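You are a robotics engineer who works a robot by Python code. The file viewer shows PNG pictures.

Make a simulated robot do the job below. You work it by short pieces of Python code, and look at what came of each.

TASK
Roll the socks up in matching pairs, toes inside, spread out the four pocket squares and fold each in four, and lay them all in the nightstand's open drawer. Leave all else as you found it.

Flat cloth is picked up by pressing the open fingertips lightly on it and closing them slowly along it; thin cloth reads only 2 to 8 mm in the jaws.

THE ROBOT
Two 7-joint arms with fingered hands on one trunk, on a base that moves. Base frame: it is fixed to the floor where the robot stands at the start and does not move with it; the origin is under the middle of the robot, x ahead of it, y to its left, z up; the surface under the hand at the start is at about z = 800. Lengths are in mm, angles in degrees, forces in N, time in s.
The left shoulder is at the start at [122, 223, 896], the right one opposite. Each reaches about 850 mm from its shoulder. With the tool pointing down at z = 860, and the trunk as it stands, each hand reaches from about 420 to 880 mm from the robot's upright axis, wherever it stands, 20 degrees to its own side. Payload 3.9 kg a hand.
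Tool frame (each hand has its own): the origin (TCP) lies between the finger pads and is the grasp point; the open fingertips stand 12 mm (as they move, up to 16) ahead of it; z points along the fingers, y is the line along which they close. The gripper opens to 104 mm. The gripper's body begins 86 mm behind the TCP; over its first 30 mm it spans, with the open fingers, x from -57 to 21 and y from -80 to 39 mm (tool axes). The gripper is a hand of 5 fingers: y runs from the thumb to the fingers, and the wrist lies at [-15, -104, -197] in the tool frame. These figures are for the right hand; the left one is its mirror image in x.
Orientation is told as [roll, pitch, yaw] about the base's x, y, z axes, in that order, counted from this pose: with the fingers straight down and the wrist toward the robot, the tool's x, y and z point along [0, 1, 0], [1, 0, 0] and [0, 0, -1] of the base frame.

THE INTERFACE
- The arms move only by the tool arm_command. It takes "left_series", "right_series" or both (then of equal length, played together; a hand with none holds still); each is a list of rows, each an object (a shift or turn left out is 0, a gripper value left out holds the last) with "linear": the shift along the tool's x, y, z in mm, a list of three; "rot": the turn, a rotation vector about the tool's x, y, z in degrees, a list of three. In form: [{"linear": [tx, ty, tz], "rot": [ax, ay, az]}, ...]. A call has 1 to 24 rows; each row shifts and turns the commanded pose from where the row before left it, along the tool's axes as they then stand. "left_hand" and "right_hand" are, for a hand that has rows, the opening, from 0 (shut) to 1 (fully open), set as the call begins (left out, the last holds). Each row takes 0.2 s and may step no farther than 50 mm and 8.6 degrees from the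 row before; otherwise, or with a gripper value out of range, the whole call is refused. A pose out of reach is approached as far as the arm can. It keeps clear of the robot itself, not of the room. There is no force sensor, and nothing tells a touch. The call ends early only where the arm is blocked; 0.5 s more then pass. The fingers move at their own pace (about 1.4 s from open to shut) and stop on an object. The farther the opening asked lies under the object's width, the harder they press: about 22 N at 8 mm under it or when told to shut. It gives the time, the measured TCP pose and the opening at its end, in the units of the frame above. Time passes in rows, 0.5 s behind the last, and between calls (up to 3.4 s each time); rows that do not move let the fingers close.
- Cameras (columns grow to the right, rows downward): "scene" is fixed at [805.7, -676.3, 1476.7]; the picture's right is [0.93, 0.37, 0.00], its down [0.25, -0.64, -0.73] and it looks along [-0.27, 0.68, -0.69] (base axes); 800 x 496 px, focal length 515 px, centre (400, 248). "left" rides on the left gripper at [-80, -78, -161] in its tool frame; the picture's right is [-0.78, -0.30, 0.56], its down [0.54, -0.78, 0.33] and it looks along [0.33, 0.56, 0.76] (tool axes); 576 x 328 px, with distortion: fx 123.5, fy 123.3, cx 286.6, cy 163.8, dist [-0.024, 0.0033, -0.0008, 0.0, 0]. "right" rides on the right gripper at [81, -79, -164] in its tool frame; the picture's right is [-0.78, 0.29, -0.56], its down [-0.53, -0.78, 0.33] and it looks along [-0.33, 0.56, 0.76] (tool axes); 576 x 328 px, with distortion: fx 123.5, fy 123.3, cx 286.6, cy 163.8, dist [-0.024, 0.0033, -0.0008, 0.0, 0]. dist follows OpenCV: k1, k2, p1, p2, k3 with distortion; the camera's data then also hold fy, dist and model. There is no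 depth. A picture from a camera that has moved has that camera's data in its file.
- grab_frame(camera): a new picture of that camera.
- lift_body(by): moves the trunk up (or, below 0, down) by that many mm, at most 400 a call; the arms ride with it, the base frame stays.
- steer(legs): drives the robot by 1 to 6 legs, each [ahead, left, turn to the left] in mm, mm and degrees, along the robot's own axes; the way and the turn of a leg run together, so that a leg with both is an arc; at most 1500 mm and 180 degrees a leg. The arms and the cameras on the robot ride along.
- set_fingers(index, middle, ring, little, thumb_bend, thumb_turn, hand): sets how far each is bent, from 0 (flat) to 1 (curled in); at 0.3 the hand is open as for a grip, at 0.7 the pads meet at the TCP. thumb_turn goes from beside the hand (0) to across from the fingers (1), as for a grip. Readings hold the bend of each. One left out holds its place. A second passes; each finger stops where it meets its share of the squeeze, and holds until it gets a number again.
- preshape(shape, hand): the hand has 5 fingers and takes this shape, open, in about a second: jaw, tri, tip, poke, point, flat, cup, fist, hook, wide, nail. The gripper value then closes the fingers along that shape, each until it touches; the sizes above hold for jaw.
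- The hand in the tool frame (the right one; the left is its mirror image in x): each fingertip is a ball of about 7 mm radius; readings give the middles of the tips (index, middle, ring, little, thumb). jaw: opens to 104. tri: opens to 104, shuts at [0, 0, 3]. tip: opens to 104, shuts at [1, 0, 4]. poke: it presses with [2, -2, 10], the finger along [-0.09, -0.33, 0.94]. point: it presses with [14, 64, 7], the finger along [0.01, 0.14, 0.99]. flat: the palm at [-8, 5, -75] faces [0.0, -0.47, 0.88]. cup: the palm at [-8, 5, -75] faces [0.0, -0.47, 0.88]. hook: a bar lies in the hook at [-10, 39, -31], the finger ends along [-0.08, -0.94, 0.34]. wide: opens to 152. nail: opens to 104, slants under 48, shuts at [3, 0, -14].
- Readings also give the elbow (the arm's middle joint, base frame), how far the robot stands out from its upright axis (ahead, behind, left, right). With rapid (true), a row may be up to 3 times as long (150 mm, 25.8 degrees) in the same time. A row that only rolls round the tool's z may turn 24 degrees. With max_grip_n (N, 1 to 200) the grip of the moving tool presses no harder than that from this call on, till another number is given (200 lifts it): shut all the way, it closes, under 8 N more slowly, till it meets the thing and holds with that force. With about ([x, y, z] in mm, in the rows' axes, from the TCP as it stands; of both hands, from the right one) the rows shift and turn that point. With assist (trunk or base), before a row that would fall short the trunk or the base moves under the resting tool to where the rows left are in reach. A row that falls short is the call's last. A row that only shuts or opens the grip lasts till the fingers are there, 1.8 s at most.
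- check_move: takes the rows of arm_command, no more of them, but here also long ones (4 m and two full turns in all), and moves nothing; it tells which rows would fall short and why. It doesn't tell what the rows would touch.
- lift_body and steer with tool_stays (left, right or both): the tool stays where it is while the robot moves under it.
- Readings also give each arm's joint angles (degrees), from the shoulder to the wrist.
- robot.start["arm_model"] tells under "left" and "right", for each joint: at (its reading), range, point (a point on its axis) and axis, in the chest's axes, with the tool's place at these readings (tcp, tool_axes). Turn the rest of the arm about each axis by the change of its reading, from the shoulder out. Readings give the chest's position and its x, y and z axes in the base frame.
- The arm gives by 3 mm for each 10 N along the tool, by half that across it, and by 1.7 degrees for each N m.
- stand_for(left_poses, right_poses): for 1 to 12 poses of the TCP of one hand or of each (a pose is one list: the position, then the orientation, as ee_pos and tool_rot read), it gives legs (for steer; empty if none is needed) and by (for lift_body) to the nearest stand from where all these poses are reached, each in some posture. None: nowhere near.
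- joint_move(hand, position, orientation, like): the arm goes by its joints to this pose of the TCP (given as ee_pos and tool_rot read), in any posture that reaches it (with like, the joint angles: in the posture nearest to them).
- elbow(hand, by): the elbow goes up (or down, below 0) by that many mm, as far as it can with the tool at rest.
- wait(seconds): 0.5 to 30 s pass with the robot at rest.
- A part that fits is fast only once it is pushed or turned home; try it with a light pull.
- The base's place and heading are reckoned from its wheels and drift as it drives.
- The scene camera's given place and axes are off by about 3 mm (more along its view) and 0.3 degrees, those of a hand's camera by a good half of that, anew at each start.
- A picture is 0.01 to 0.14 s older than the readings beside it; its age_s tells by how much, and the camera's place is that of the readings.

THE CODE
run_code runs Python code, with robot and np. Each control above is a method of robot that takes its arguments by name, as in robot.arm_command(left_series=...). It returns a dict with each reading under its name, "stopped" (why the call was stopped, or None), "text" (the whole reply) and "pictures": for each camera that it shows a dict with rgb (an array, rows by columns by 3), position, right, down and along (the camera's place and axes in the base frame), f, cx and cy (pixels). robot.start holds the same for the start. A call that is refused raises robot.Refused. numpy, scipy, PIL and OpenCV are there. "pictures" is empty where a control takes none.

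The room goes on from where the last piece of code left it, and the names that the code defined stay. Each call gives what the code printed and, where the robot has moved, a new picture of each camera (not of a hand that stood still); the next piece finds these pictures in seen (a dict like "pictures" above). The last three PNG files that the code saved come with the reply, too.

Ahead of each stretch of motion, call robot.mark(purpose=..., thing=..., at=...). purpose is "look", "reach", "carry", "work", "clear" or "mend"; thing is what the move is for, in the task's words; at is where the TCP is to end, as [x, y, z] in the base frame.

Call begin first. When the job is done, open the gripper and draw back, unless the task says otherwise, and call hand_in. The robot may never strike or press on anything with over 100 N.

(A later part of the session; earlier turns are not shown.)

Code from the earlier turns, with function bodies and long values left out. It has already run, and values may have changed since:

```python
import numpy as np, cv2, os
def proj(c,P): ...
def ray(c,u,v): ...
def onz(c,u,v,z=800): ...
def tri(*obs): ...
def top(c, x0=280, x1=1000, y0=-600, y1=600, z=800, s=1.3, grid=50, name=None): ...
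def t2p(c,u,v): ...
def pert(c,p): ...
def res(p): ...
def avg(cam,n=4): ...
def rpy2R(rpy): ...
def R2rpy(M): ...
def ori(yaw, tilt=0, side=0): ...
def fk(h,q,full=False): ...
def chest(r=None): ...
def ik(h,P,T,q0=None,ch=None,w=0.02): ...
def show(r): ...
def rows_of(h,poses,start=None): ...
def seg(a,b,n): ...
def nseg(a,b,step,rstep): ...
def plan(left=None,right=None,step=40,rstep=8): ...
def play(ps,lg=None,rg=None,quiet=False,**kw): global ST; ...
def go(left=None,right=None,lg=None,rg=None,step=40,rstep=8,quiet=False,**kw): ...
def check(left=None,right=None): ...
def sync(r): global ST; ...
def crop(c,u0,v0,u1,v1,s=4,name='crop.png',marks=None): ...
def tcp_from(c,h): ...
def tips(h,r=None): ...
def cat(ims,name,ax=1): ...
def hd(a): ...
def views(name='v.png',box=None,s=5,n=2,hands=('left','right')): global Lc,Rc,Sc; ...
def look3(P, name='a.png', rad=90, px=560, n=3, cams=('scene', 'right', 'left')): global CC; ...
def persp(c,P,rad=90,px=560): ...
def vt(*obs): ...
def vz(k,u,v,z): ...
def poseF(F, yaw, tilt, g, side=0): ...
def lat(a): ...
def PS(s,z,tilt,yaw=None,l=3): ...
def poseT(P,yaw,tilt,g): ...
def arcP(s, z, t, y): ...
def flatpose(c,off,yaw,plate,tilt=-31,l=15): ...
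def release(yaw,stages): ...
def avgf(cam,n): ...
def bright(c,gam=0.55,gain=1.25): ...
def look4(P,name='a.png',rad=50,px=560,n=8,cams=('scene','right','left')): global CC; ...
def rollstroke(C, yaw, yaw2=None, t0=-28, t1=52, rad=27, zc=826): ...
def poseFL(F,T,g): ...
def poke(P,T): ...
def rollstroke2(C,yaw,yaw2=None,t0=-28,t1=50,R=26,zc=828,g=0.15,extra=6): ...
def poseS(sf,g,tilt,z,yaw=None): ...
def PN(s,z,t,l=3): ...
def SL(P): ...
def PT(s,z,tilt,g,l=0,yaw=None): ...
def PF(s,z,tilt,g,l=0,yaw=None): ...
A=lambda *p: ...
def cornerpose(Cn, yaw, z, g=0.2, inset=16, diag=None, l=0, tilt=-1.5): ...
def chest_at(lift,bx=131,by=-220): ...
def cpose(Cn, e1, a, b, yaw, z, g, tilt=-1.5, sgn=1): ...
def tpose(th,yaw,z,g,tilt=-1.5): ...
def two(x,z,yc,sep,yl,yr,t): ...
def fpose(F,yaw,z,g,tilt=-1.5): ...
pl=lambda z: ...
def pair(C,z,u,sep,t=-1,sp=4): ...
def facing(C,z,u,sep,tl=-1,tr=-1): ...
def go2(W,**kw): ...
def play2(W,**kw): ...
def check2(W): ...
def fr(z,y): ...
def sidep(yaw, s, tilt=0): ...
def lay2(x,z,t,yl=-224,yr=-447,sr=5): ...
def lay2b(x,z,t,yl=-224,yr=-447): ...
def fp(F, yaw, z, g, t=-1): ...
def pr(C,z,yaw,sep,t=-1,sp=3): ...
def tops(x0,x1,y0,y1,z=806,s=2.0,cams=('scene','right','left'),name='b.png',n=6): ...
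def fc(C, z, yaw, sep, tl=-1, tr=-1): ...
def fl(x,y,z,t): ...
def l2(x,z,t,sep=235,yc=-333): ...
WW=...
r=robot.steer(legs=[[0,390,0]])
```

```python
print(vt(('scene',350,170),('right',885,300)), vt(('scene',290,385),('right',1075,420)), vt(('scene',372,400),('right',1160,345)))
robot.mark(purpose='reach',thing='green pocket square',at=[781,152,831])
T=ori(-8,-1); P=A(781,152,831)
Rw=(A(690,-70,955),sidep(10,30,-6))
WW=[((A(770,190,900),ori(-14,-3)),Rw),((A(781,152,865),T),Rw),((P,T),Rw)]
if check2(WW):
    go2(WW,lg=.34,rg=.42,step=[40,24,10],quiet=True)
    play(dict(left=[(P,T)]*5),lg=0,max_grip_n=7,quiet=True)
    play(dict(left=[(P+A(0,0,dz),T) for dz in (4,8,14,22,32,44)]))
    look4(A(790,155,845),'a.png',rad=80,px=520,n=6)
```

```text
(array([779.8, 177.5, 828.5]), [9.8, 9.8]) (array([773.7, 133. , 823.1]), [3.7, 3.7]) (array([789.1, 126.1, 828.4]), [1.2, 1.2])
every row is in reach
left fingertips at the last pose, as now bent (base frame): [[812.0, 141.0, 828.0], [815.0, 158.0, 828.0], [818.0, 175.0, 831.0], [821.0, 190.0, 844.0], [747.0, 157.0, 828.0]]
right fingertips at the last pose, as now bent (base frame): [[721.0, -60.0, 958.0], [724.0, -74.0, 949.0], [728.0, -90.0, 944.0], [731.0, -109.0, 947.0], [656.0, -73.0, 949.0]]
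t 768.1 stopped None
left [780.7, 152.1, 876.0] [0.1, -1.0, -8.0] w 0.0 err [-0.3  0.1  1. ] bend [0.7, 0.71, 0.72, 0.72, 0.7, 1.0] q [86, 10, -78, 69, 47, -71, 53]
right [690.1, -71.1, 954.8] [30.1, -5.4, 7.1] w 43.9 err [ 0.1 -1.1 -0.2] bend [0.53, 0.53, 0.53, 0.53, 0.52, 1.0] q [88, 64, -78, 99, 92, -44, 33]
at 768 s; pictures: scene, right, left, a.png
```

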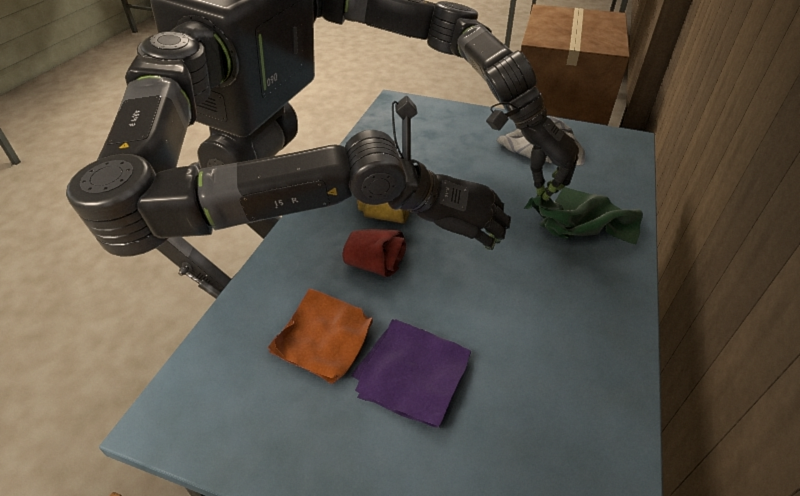

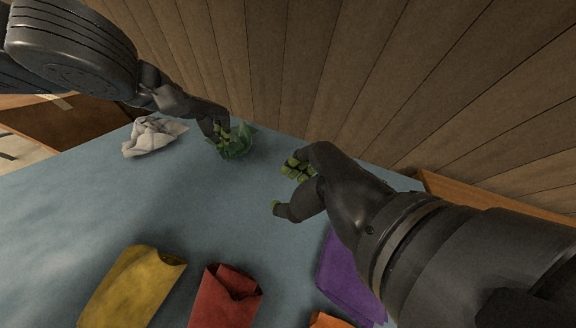

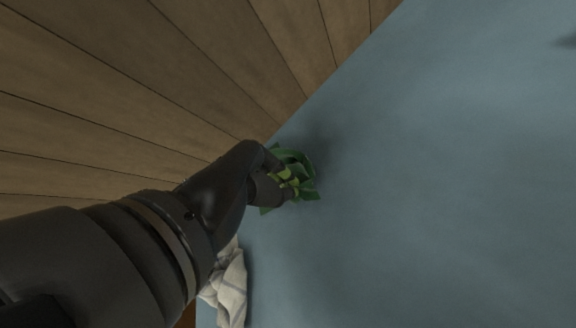

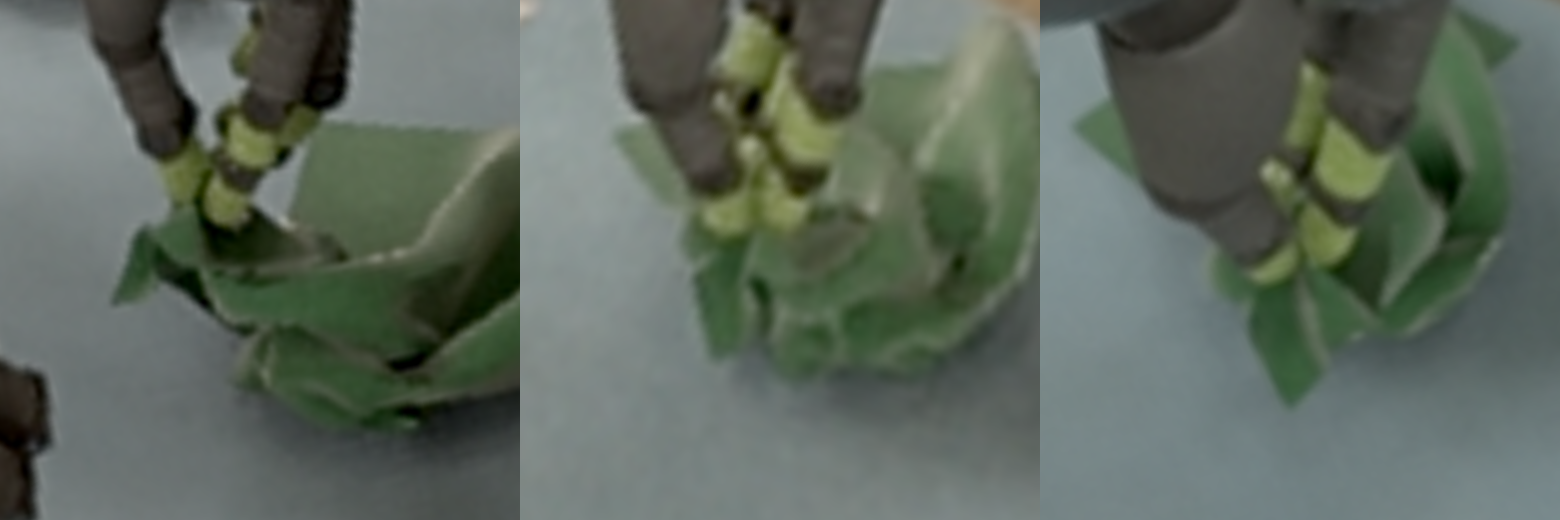

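```python
robot.mark(purpose='work',thing='green pocket square',at=[740,150,1190])
WW=[((A(795,160,950),ori(-8,-6)),(A(690,-60,955),sidep(8,40,-4))),((A(795,165,1080),ori(-12,-16)),(A(692,-40,958),sidep(5,52,-2))),((A(765,158,1170),ori(-18,-24)),(A(695,-25,960),sidep(3,60))),((A(740,150,1190),ori(-20,-25)),(A(695,-20,960),sidep(3,62)))]
if check2(WW):
    go2(WW,step=[22,28,26,12])
    robot.wait(seconds=1.0)
```

```text
every row is in reach
left fingertips at the last pose, as now bent (base frame): [[742.0, 141.0, 1188.0], [745.0, 160.0, 1187.0], [749.0, 177.0, 1190.0], [751.0, 192.0, 1202.0], [734.0, 152.0, 1183.0]]
right fingertips at the last pose, as now bent (base frame): [[724.0, -13.0, 964.0], [724.0, -21.0, 949.0], [726.0, -32.0, 935.0], [729.0, -50.0, 928.0], [665.0, -20.0, 959.0]]
t 772.0 stopped None
left [739.2, 149.6, 1190.8] [0.1, -24.8, -20.0] w 0.0 err [-0.8 -0.4  0.8] bend [0.7, 0.71, 0.72, 0.72, 0.7, 1.0] q [109, 19, -66, 86, 55, -76, 47]
right [694.9, -20.9, 959.7] [62.2, -0.1, 2.9] w 43.9 err [-0.1 -0.9 -0.3] bend [0.53, 0.53, 0.53, 0.53, 0.52, 1.0] q [73, 62, -70, 94, 124, -32, 23]
at 773 s; pictures: scene, right, left
```

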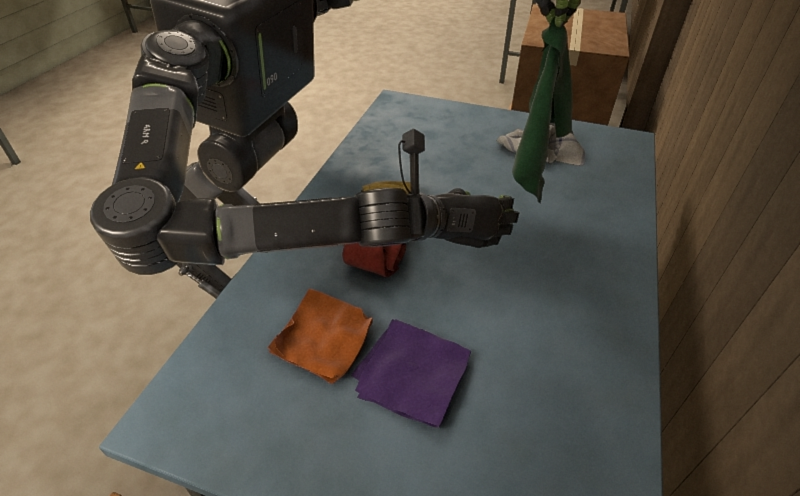

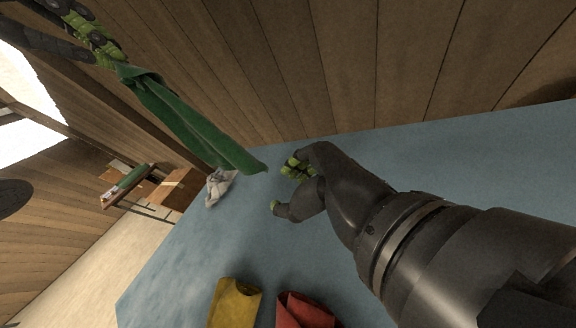

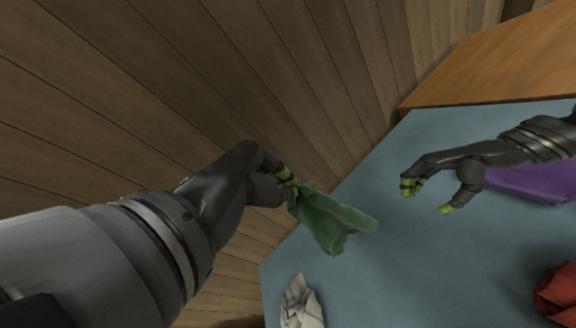

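```python
look4(A(740,150,1010),'a.png',rad=200,px=660,n=10)
```

```text
at 774 s; pictures: a.png
```

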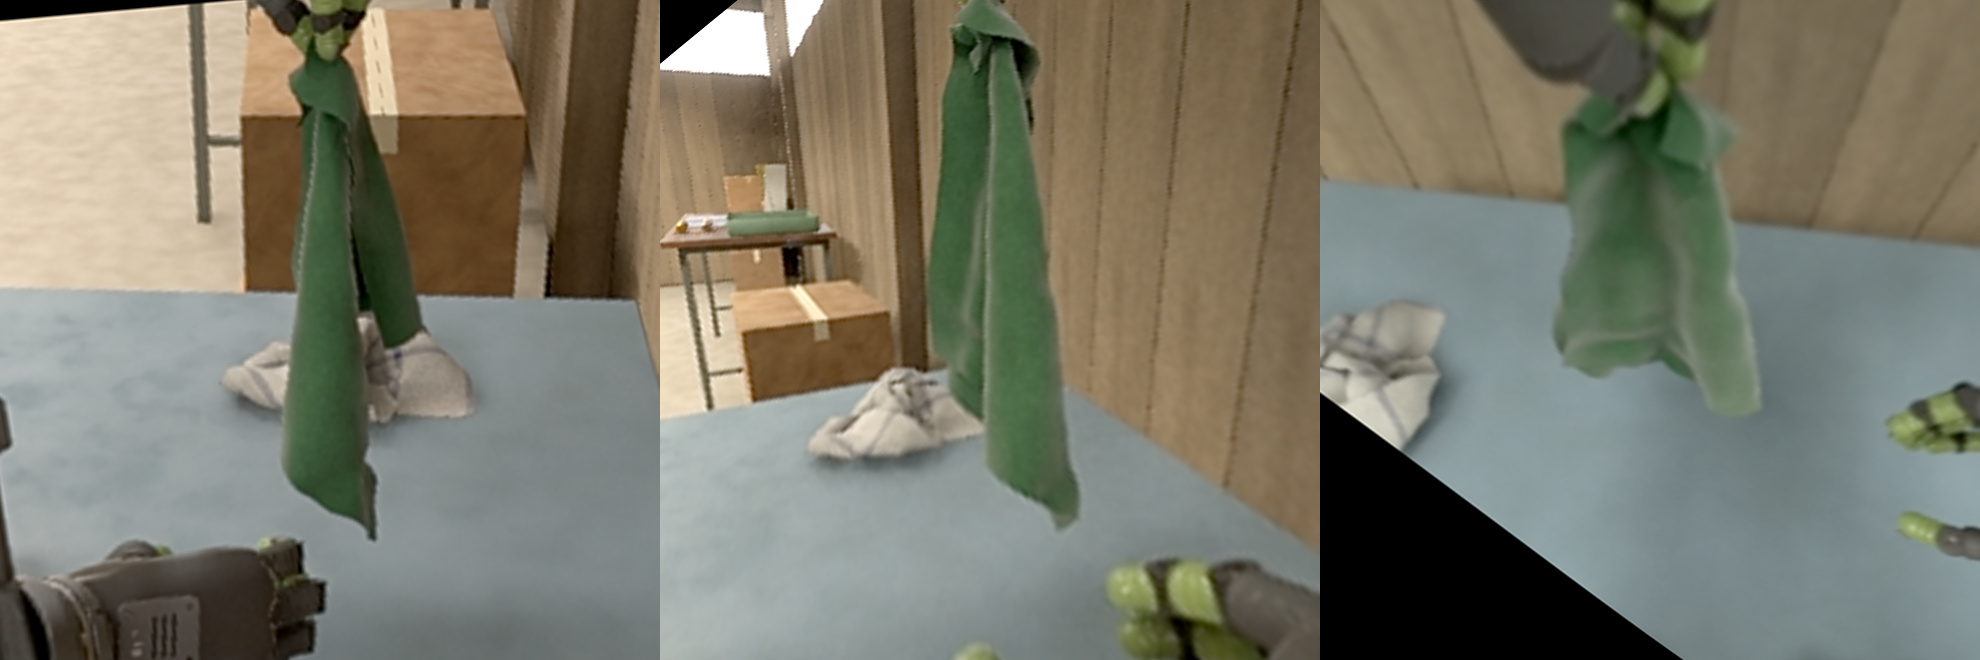

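```python
P,e=vt(('scene',373,540),('right',1060,530)); print(P,e,np.linalg.norm(P-A(739,150,1187)))
print('bulge',vt(('scene',285,478),('right',990,465),('left',1715,410)))
print('other',vt(('scene',388,346),('right',965,415)),vt(('scene',421,335),('right',965,415)))
look4(P+A(0,0,25),'a.png',rad=60,px=600,n=14)
look4(A(740,145,1145),'b.png',rad=60,px=600,n=14)
```

```text
[770.2 108.3 885.9] [0.6, 0.6] 305.5708428499029
bulge (array([719.7, 100.2, 943.1]), [7.5, 6.0, 2.3])
other (array([771.2, 295.3, 897.7]), [16.7, 16.7]) (array([793.7, 359.2, 867.6]), [20.3, 20.3])
at 774 s; pictures: a.png, b.png
```

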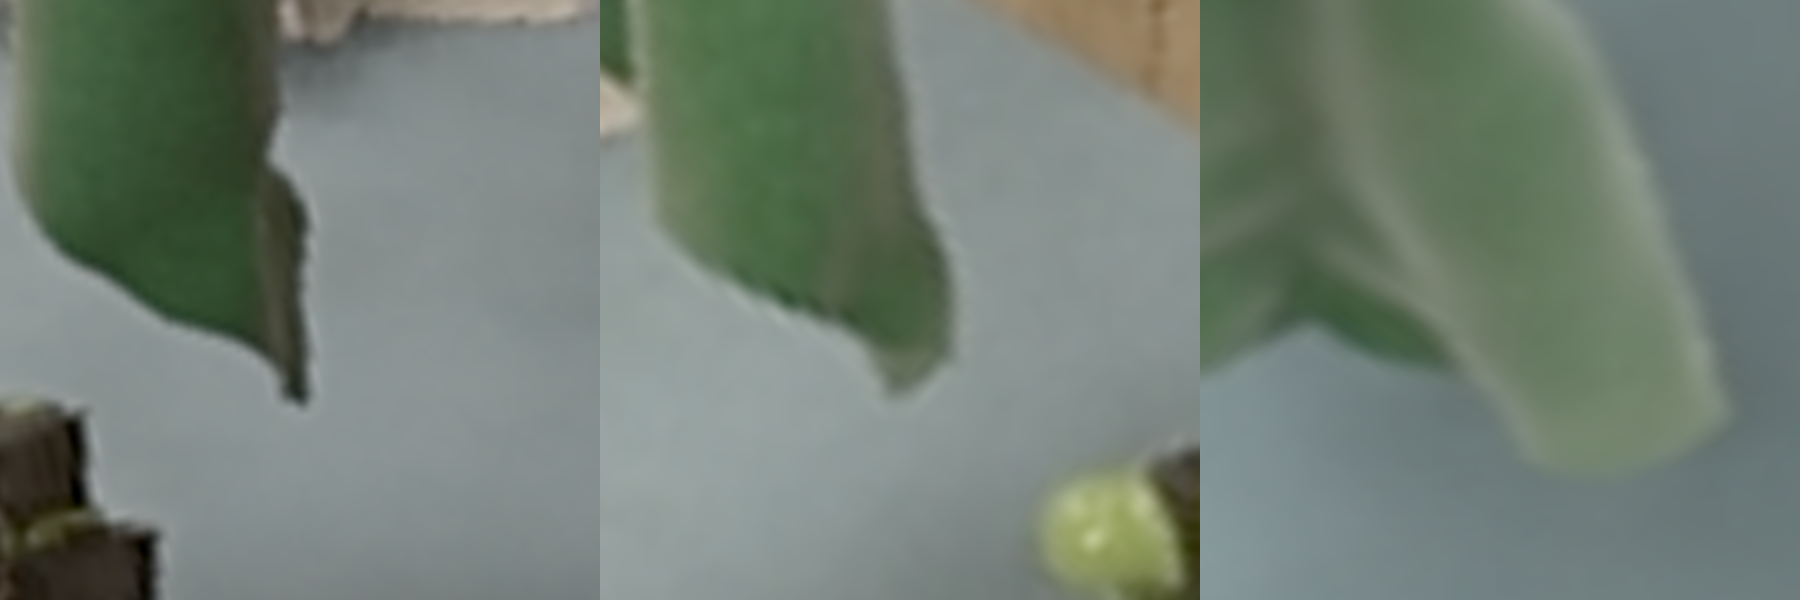

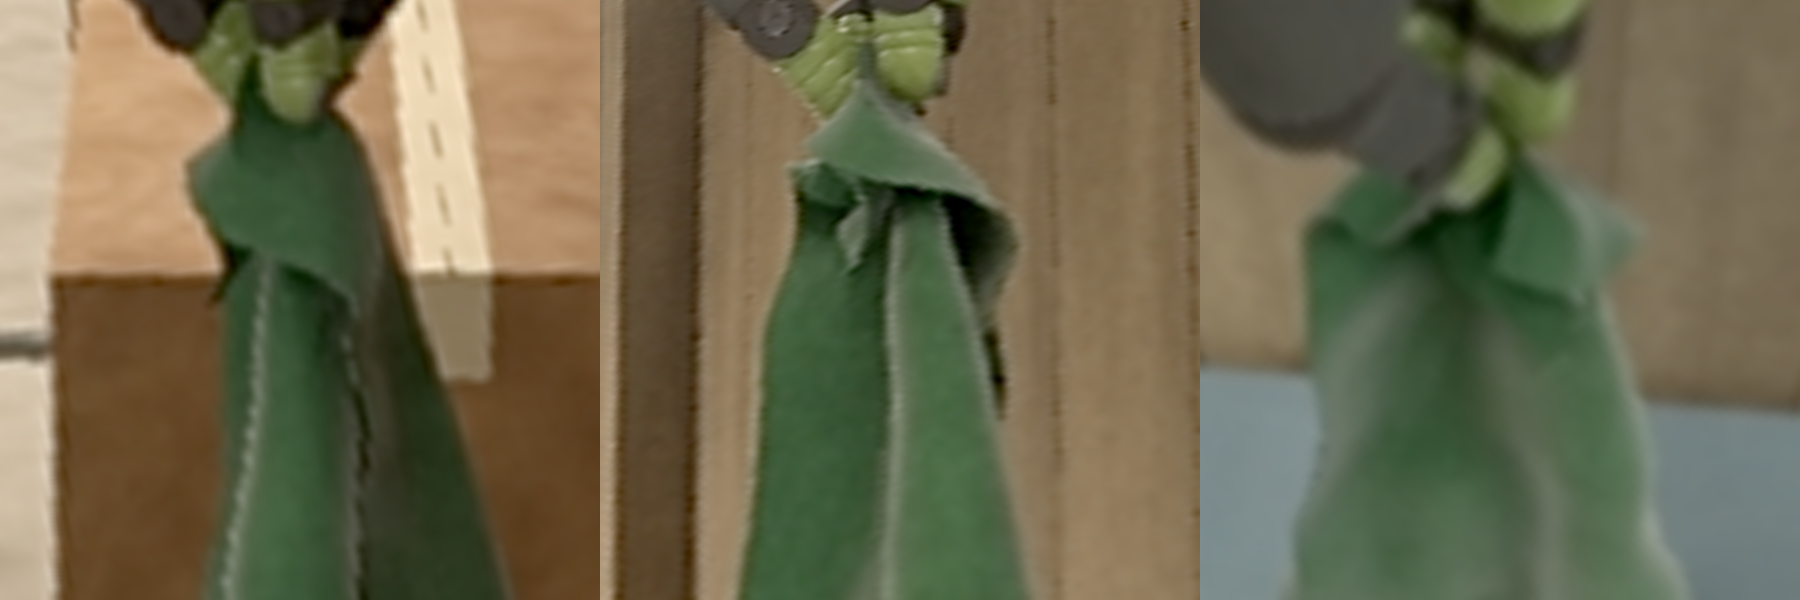

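```python
robot.mark(purpose='reach',thing='green pocket square',at=[725,20,945])
WW=[((A(735,150,1215),ori(-62,-25)),(A(722,15,948),sidep(0,78)))]
if check2(WW):
    go2(WW,rg=.34,rstep=6,step=14)
    robot.wait(seconds=1.0)
```

```text
every row is in reach
left fingertips at the last pose, as now bent (base frame): [[730.0, 142.0, 1213.0], [745.0, 154.0, 1212.0], [759.0, 164.0, 1215.0], [771.0, 173.0, 1227.0], [732.0, 155.0, 1208.0]]
right fingertips at the last pose, as now bent (base frame): [[751.0, 20.0, 953.0], [751.0, 16.0, 937.0], [752.0, 9.0, 921.0], [754.0, -6.0, 909.0], [692.0, 17.0, 948.0]]
t 775.9 stopped None
left [734.1, 149.2, 1216.1] [-0.2, -25.3, -62.3] w 0.0 err [-0.9 -0.8  1.1] bend [0.7, 0.71, 0.72, 0.72, 0.7, 1.0] q [103, 17, -50, 65, 92, -70, -13]
right [722.3, 14.0, 948.3] [77.9, 0.1, 0.1] w 34.3 err [ 0.3 -1.   0.3] bend [0.56, 0.57, 0.56, 0.56, 0.58, 1.0] q [60, 53, -59, 87, 137, -26, 12]
at 777 s; pictures: scene, right, left
```

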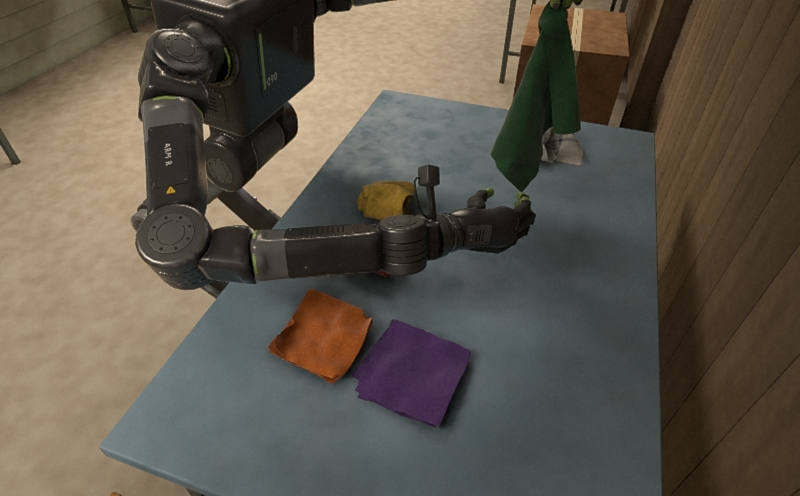

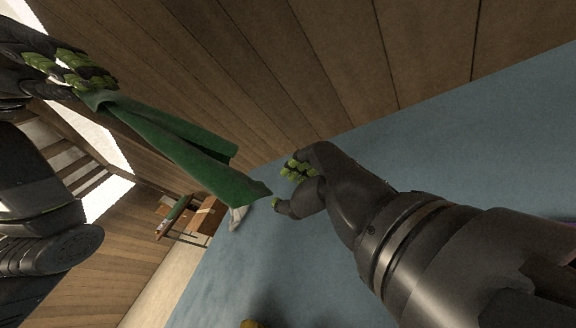

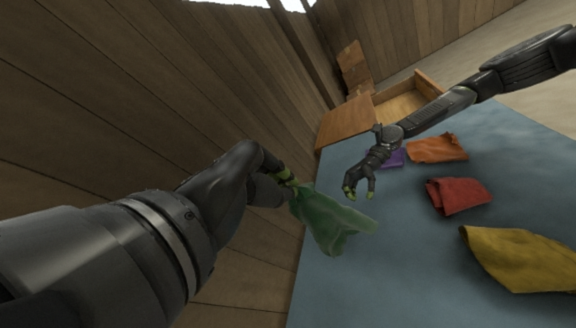

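```python
look4(A(728,100,940),'a.png',rad=65,px=640,n=14)
```

```text
at 778 s; pictures: a.png
```

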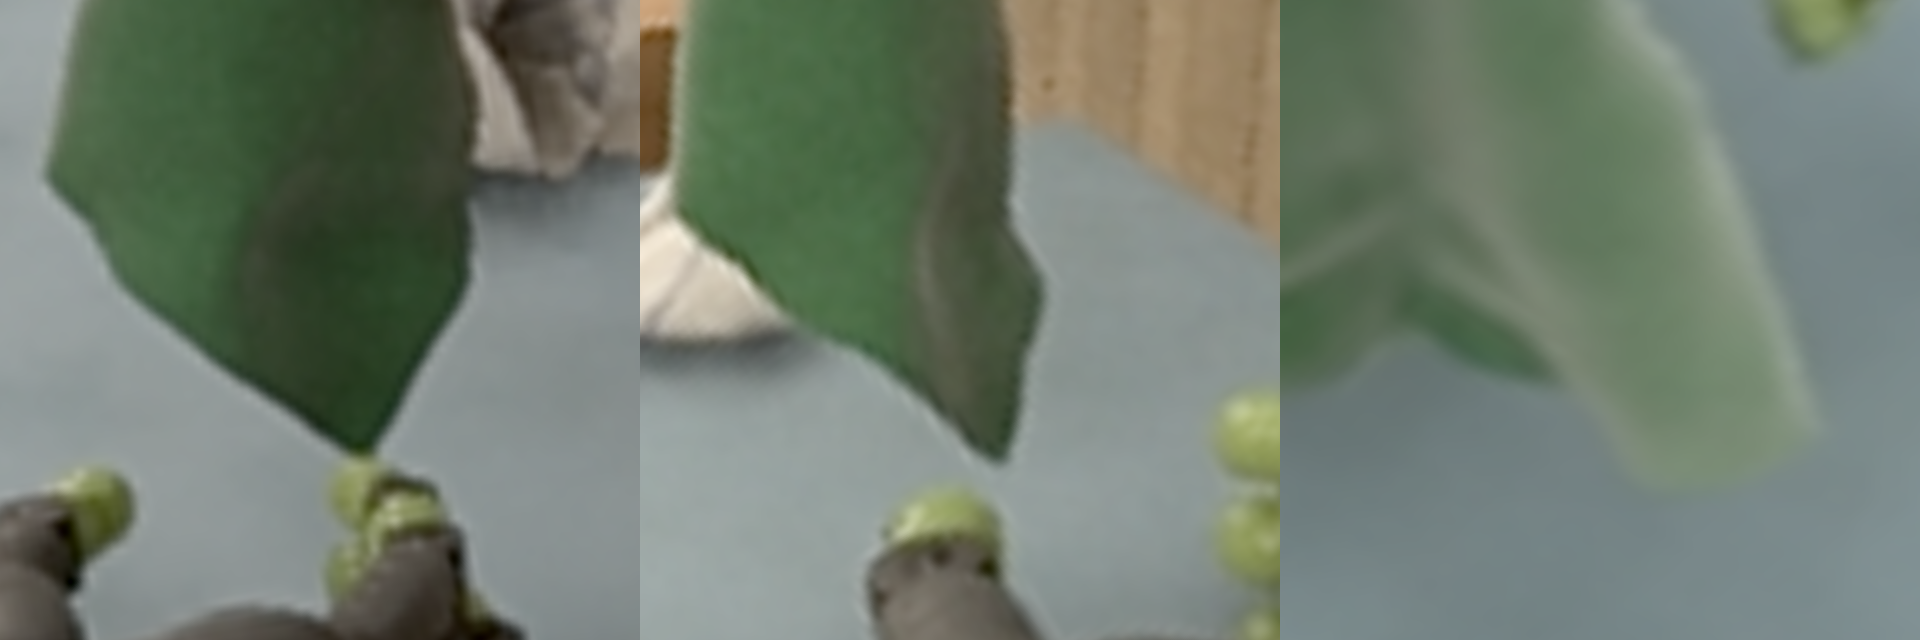

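```python
for a,b in [((368,457),(1002,463)),((470,280),(1044,290)),((468,195),(1010,215)),((48,178),(676,208)),((125,290),(790,325)),((240,370),(880,362))]:
    print(vt(('scene',)+a,('right',)+b))
```

```text
(array([737.9, 101.2, 904.1]), [1.1, 1.1])
(array([757.2, 125.6, 932.5]), [1.8, 1.8])
(array([755.3, 141.2, 944.4]), [0.9, 0.9])
(array([673.4,  97.8, 972.5]), [0.3, 0.3])
(array([690.1,  88.7, 951.5]), [0.8, 0.8])
(array([711.2,  97. , 932. ]), [2.9, 2.9])
at 778 s; pictures: none, as the robot has not moved
```

```python
robot.mark(purpose='mend',thing='green pocket square',at=[752,65,968])
WW=[((A(720,160,1255),ori(-10,-25)),(A(752,62,968),sidep(-6,90)))]
if check2(WW):
    go2(WW,rg=.34,rstep=6,step=14)
    robot.wait(seconds=1.0)
```

```text
every row is in reach
left fingertips at the last pose, as now bent (base frame): [[723.0, 152.0, 1253.0], [723.0, 171.0, 1252.0], [724.0, 188.0, 1255.0], [724.0, 203.0, 1267.0], [713.0, 161.0, 1248.0]]
right fingertips at the last pose, as now bent (base frame): [[777.0, 63.0, 975.0], [777.0, 63.0, 958.0], [777.0, 59.0, 941.0], [779.0, 46.0, 926.0], [727.0, 67.0, 969.0]]
t 780.5 stopped None
left [719.4, 159.6, 1255.5] [0.1, -25.0, -10.1] w 0.0 err [-0.6 -0.4  0.5] bend [0.7, 0.71, 0.72, 0.72, 0.7, 1.0] q [120, 15, -68, 81, 57, -86, 53]
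right [752.1, 61.5, 968.1] [89.9, -0.2, -6.1] w 34.3 err [ 0.1 -0.5  0.1] bend [0.56, 0.57, 0.56, 0.56, 0.58, 1.0] q [55, 43, -54, 87, 139, -15, 12]
at 782 s; pictures: scene, right, left
```

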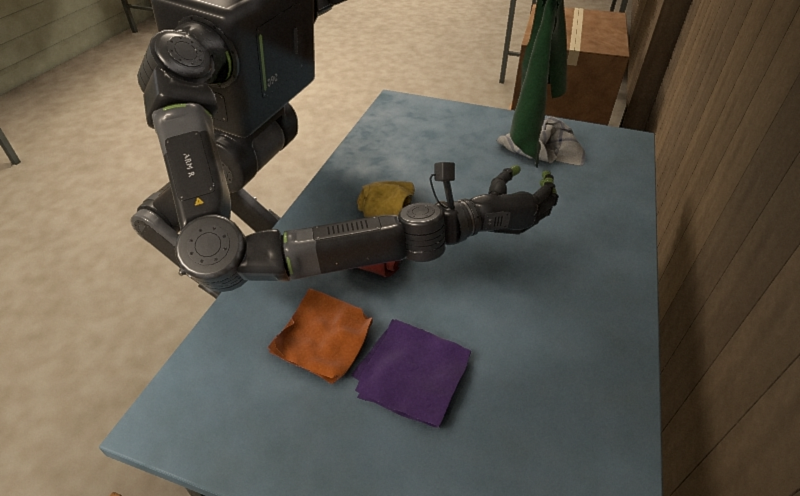

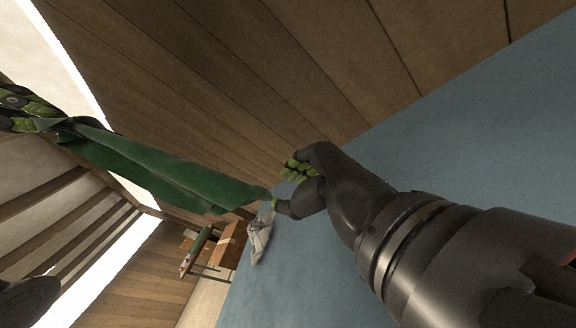

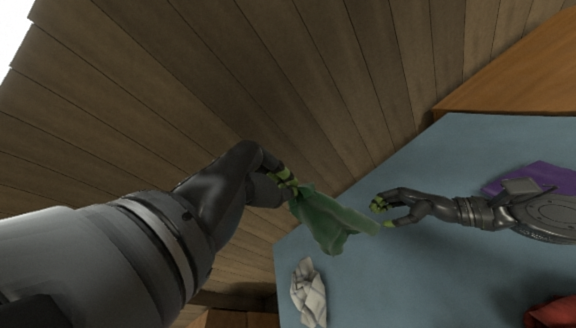

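```python
look4(A(758,135,970),'a.png',rad=60,px=640,n=14)
```

```text
at 782 s; pictures: a.png
```

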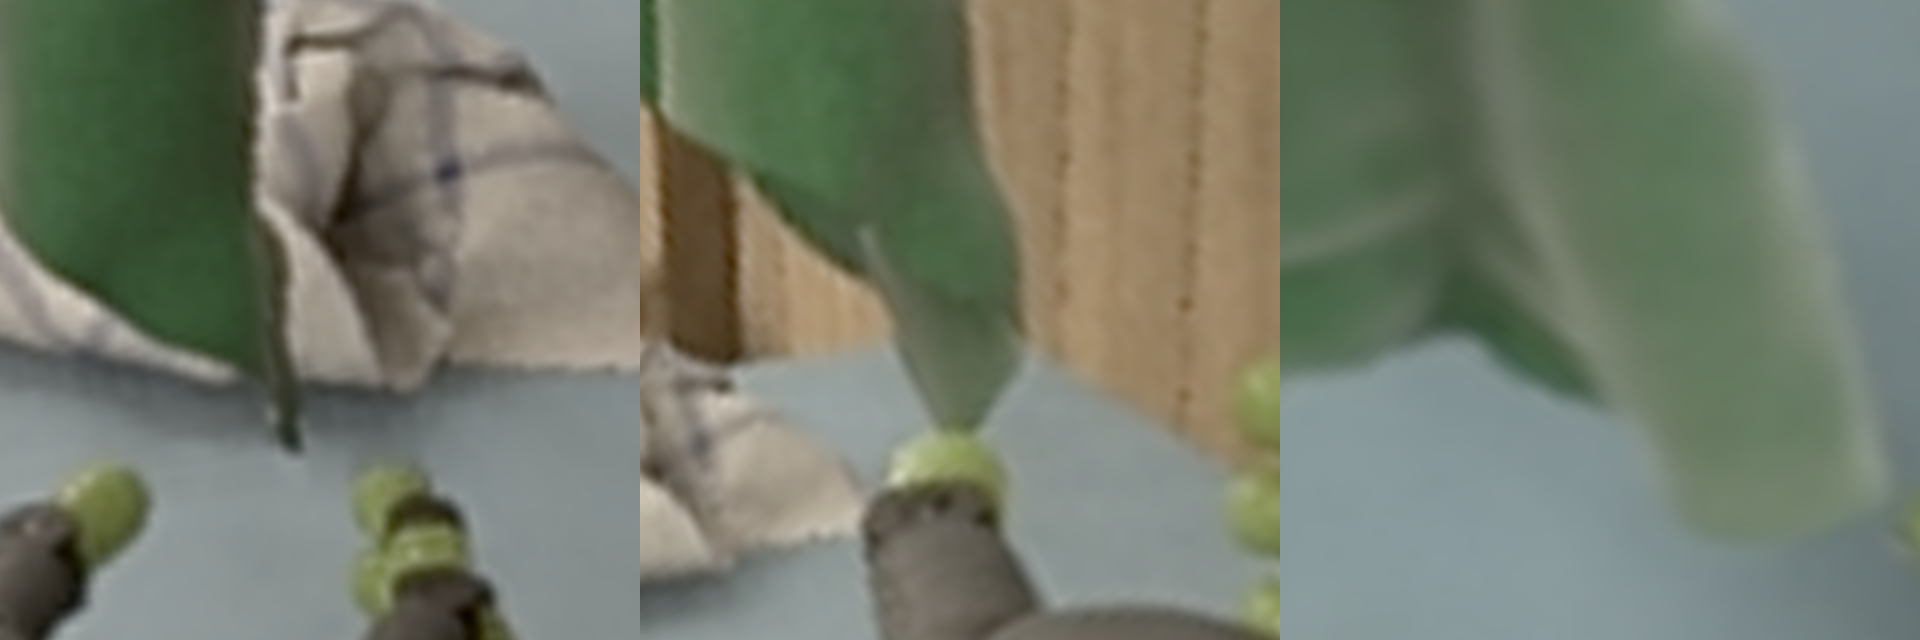

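```python
for a,b in [((295,450),(960,437)),((285,250),(1022,345)),((250,375),(890,310)),((140,320),(790,215)),((10,220),(660,110))]:
    print(vt(('scene',)+a,('right',)+b))
```

```text
(array([753.5, 123.3, 950.1]), [1.5, 1.5])
(array([756.1, 119. , 981.3]), [12.1, 12.1])
(array([742.8, 121.2, 972.6]), [6.4, 6.4])
(array([722.4, 105.4, 994.4]), [7.9, 7.9])
(array([ 701. ,   99.4, 1015.1]), [5.3, 5.3])
at 782 s; pictures: none, as the robot has not moved
```

```python
robot.mark(purpose='reach',thing='green pocket square',at=[752,122,971])
T=sidep(0,92)
go(right=[(A(752,122,971),T)],step=13)
look4(A(752,124,970),'a.png',rad=50,px=520,n=8)
```

```text
t 783.6 stopped None
left [719.4, 160.2, 1255.4] [0.1, -25.0, -10.1] w 0.0 err [-0.6  0.2  0.4] bend [0.7, 0.71, 0.72, 0.72, 0.7, 1.0] q [120, 15, -68, 81, 57, -86, 53]
right [752.6, 121.4, 971.3] [92.2, 0.0, 0.0] w 34.3 err [ 0.6 -0.6  0.3] bend [0.56, 0.57, 0.56, 0.56, 0.58, 1.0] q [57, 35, -54, 82, 138, -19, 12]
at 784 s; pictures: scene, right, a.png
```

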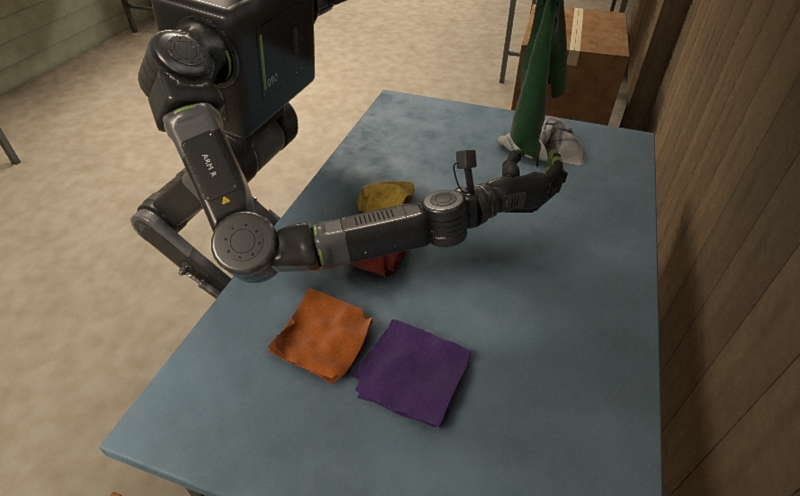

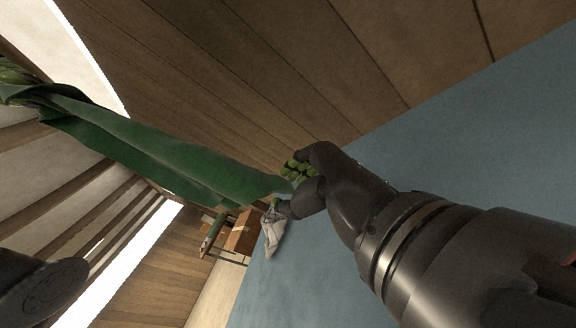

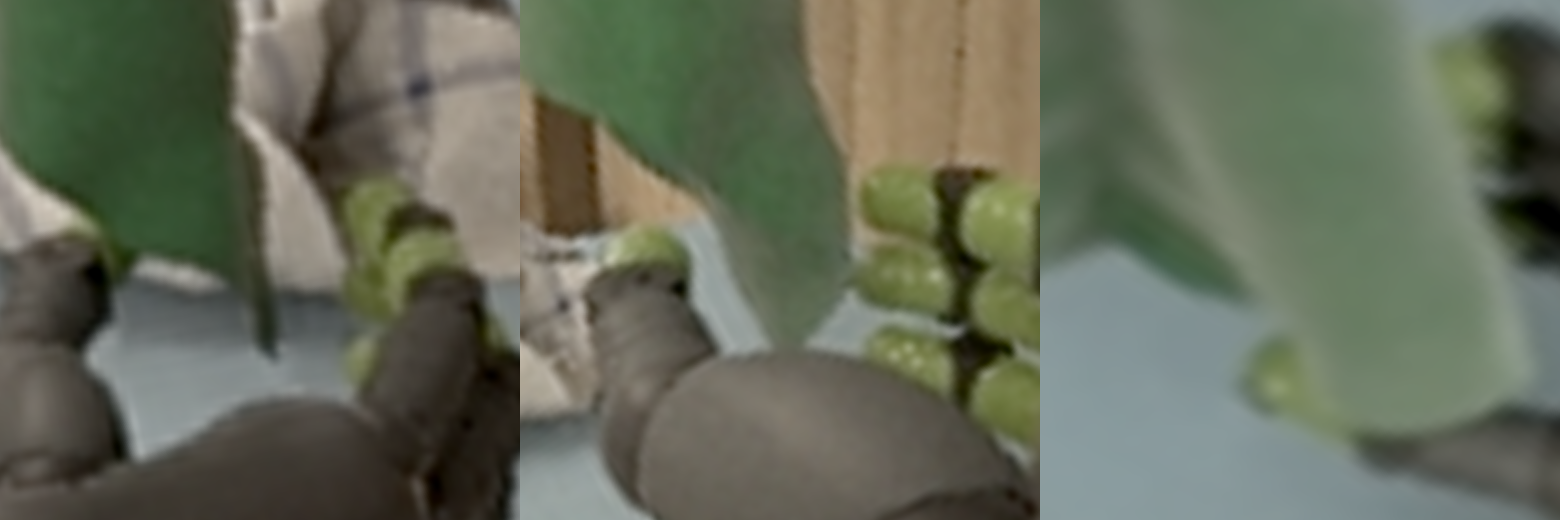

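```python
play(dict(right=[(A(752,122,971),T)]*5),rg=0,max_grip_n=7,quiet=True)
robot.mark(purpose='work',thing='green pocket square',at=[750,10,1110])
WW=[]
for f in (0.33,0.66,1.0):
    L=A(720,160,1255)*(1-f)+A(740,275,1110)*f
    a=np.radians(8+82*f)
    WW.append(((L,sidep(-10*(1-f),-20*f,-25+5*f)),(L+A(32-22*f,-np.sin(a)*(280-15*f),-np.cos(a)*(280-15*f)),sidep(0,92-72*f,-20*f))))
if check2(WW):
    go2(WW,step=28,quiet=True)
    robot.wait(seconds=0.5)
    look4(A(745,140,1020),'a.png',rad=190,px=660,n=8)
```

```text
every row is in reach
left fingertips at the last pose, as now bent (base frame): [[745.0, 267.0, 1111.0], [741.0, 284.0, 1103.0], [739.0, 301.0, 1101.0], [737.0, 320.0, 1107.0], [733.0, 273.0, 1104.0]]
right fingertips at the last pose, as now bent (base frame): [[755.0, 16.0, 1110.0], [754.0, 0.0, 1104.0], [750.0, -17.0, 1101.0], [748.0, -35.0, 1107.0], [745.0, 12.0, 1104.0]]
at 790 s; pictures: scene, right, left, a.png
```

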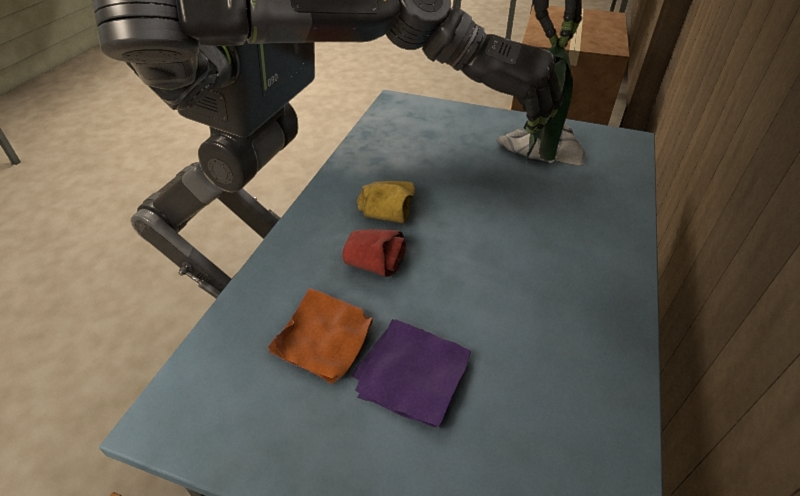

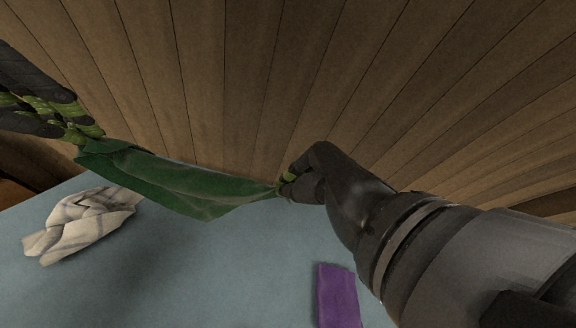

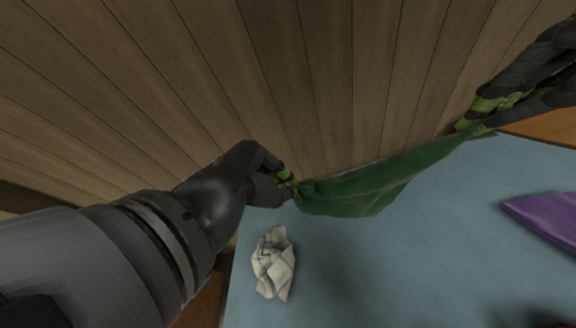

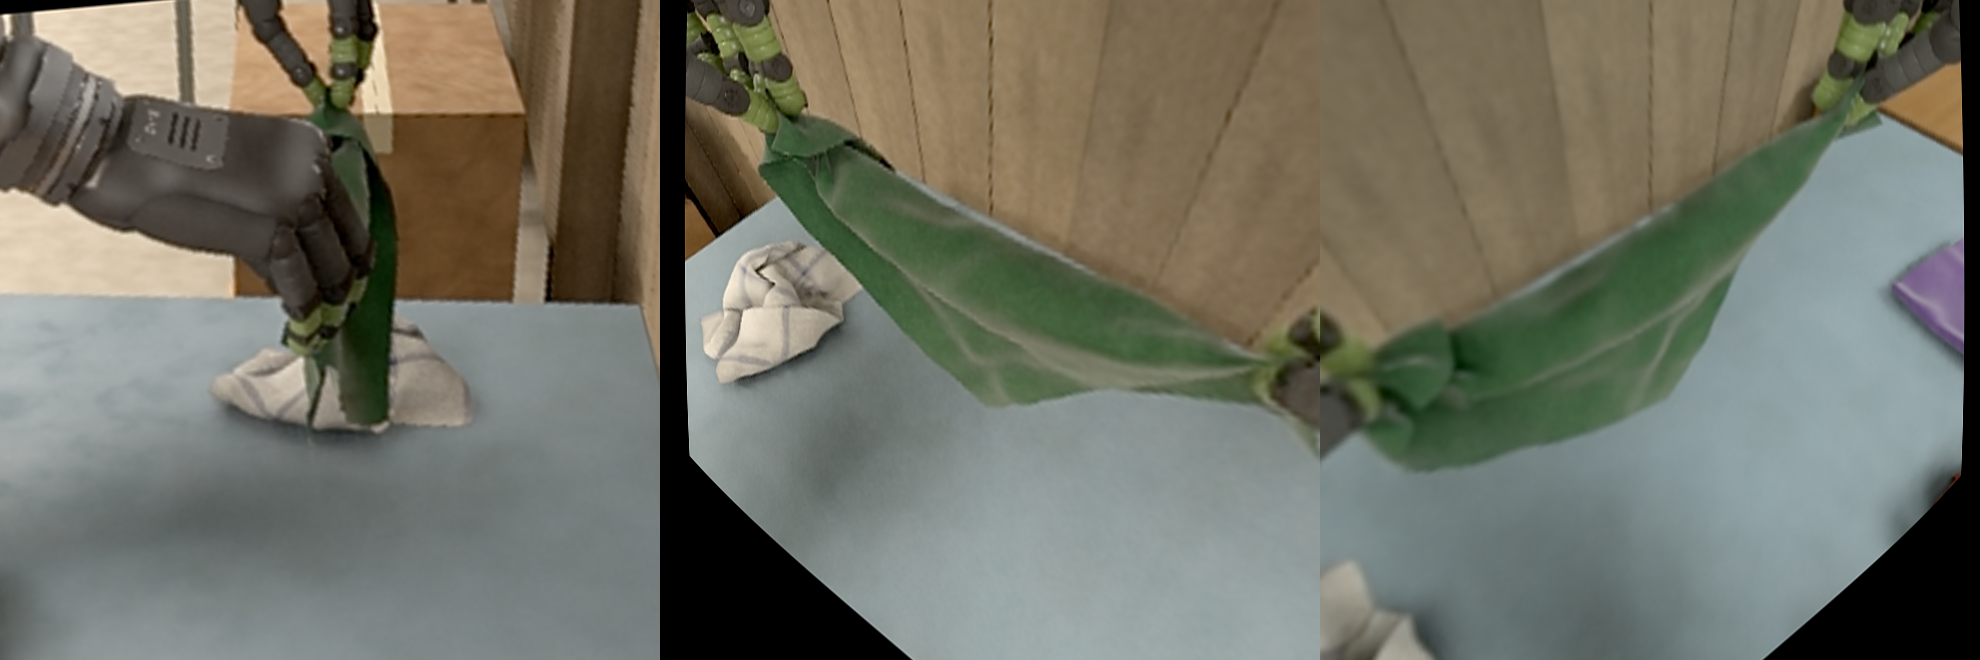

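```python
robot.mark(purpose='work',thing='green pocket square',at=[750,90,1235])
WW=[]
for f in (0.33,0.66,1.0):
    R=A(750,10,1110)*(1-f)+A(750,90,1235)*f
    a=np.radians(90-72*f)
    WW.append(((R+A(-10,np.sin(a)*265,-np.cos(a)*265),sidep(0,-20-55*f,-20*(1-f))),(R,sidep(0,20-25*f,-20-5*f))))
if check2(WW):
    go2(WW,step=28,quiet=True)
    L=WW[-1][0]
    play(dict(left=[(L[0]+A(0,dy,dz),L[1]) for dy,dz in ((0,-2),(0,-5),(4,-8),(14,-10),(32,-12),(55,-14),(75,-15))]),lg=.42)
    robot.wait(seconds=0.8)
```

```text
every row is in reach
left fingertips at the last pose, as now bent (base frame): [[744.0, 166.0, 990.0], [740.0, 171.0, 972.0], [739.0, 179.0, 956.0], [742.0, 195.0, 945.0], [732.0, 168.0, 982.0]]
right fingertips at the last pose, as now bent (base frame): [[756.0, 95.0, 1233.0], [754.0, 78.0, 1234.0], [750.0, 61.0, 1238.0], [747.0, 47.0, 1251.0], [747.0, 88.0, 1229.0]]
t 795.6 stopped None
left [739.3, 247.5, 968.6] [-75.0, -0.2, -0.1] w 41.6 err [-0.7  0.6  0.6] bend [0.53, 0.53, 0.53, 0.53, 0.54, 1.0] q [59, 44, -51, 91, 99, -27, 45]
right [750.3, 89.0, 1235.1] [-5.3, -24.7, 2.4] w 0.0 err [ 0.3 -1.   0.1] bend [0.67, 0.71, 0.72, 0.72, 0.7, 1.0] q [149, 17, -120, 81, 85, -58, 63]
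at 797 s; pictures: scene, right, left
```

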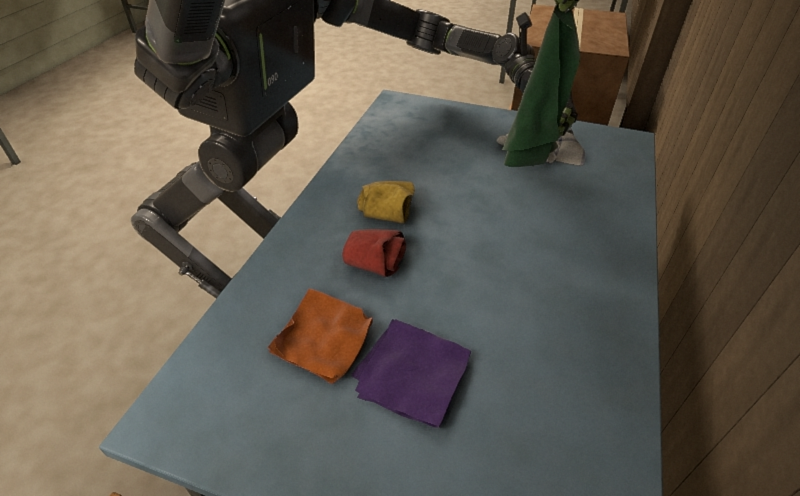

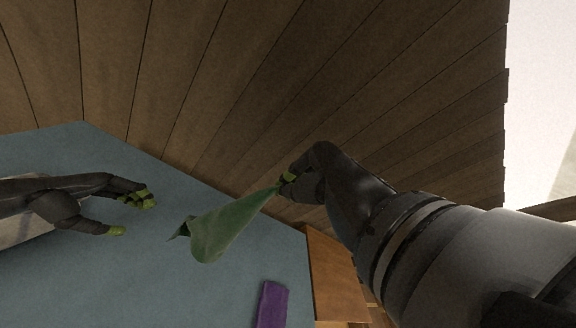

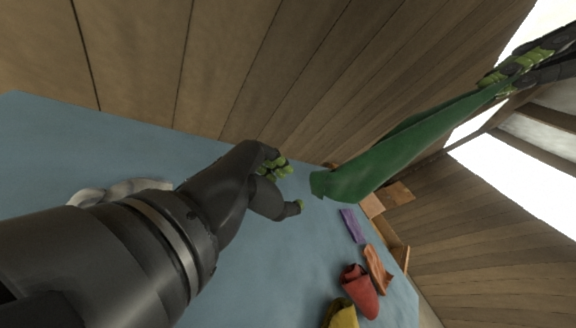

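```python
look4(A(750,100,1040),'a.png',rad=190,px=660,n=10)
```

```text
at 799 s; pictures: a.png
```

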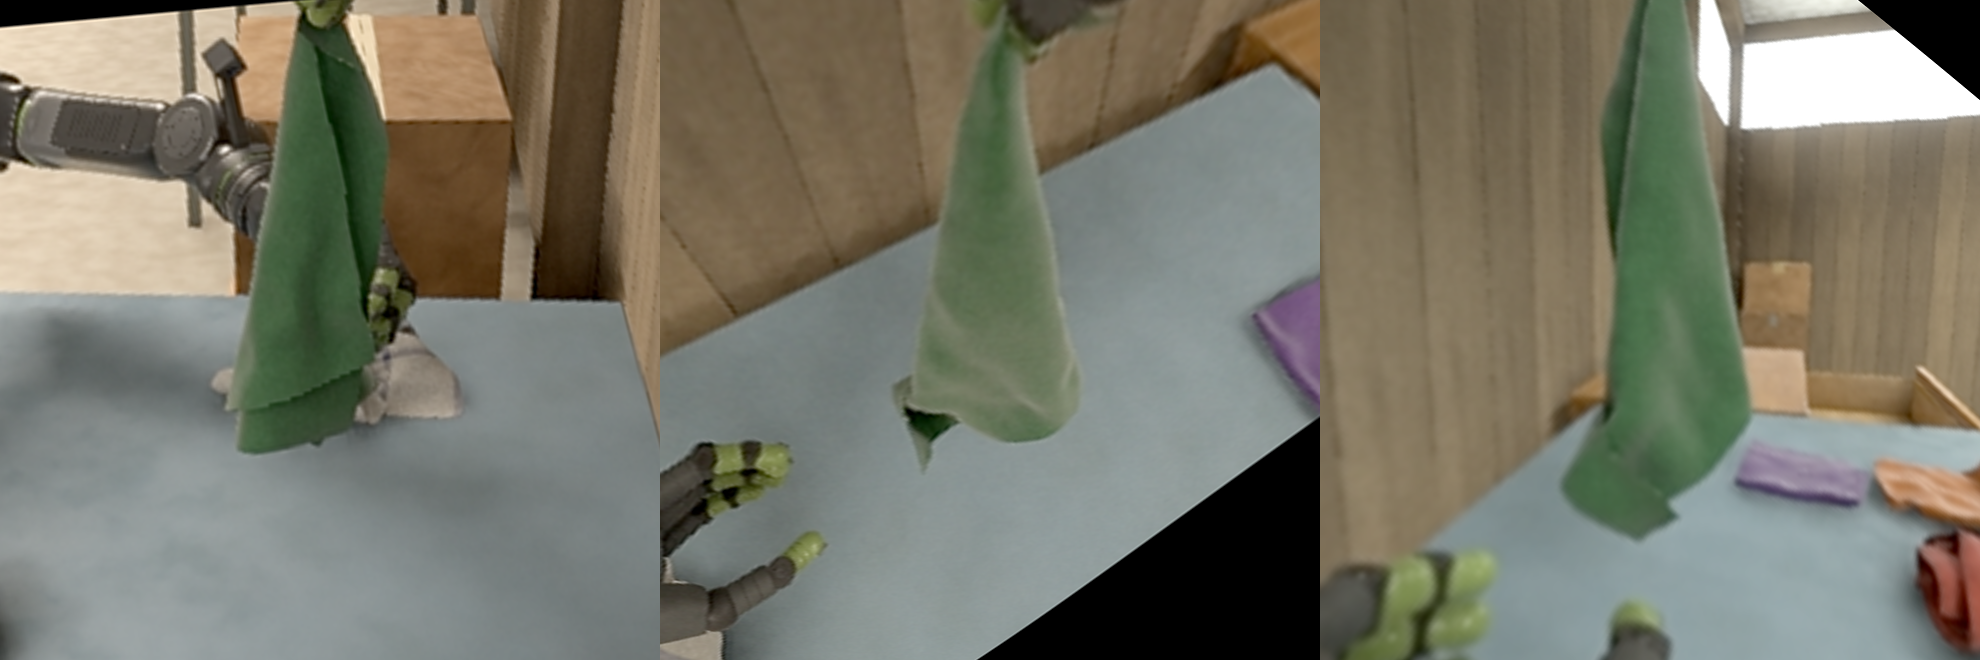

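```python
look4(A(745,130,965),'a.png',rad=80,px=660,n=20)
cs=bright(avgf('scene',16),0.5,1.5); crop(cs,490,0,600,175,s=7,name='b.png')
```

```text
at 799 s; pictures: a.png, b.png
```

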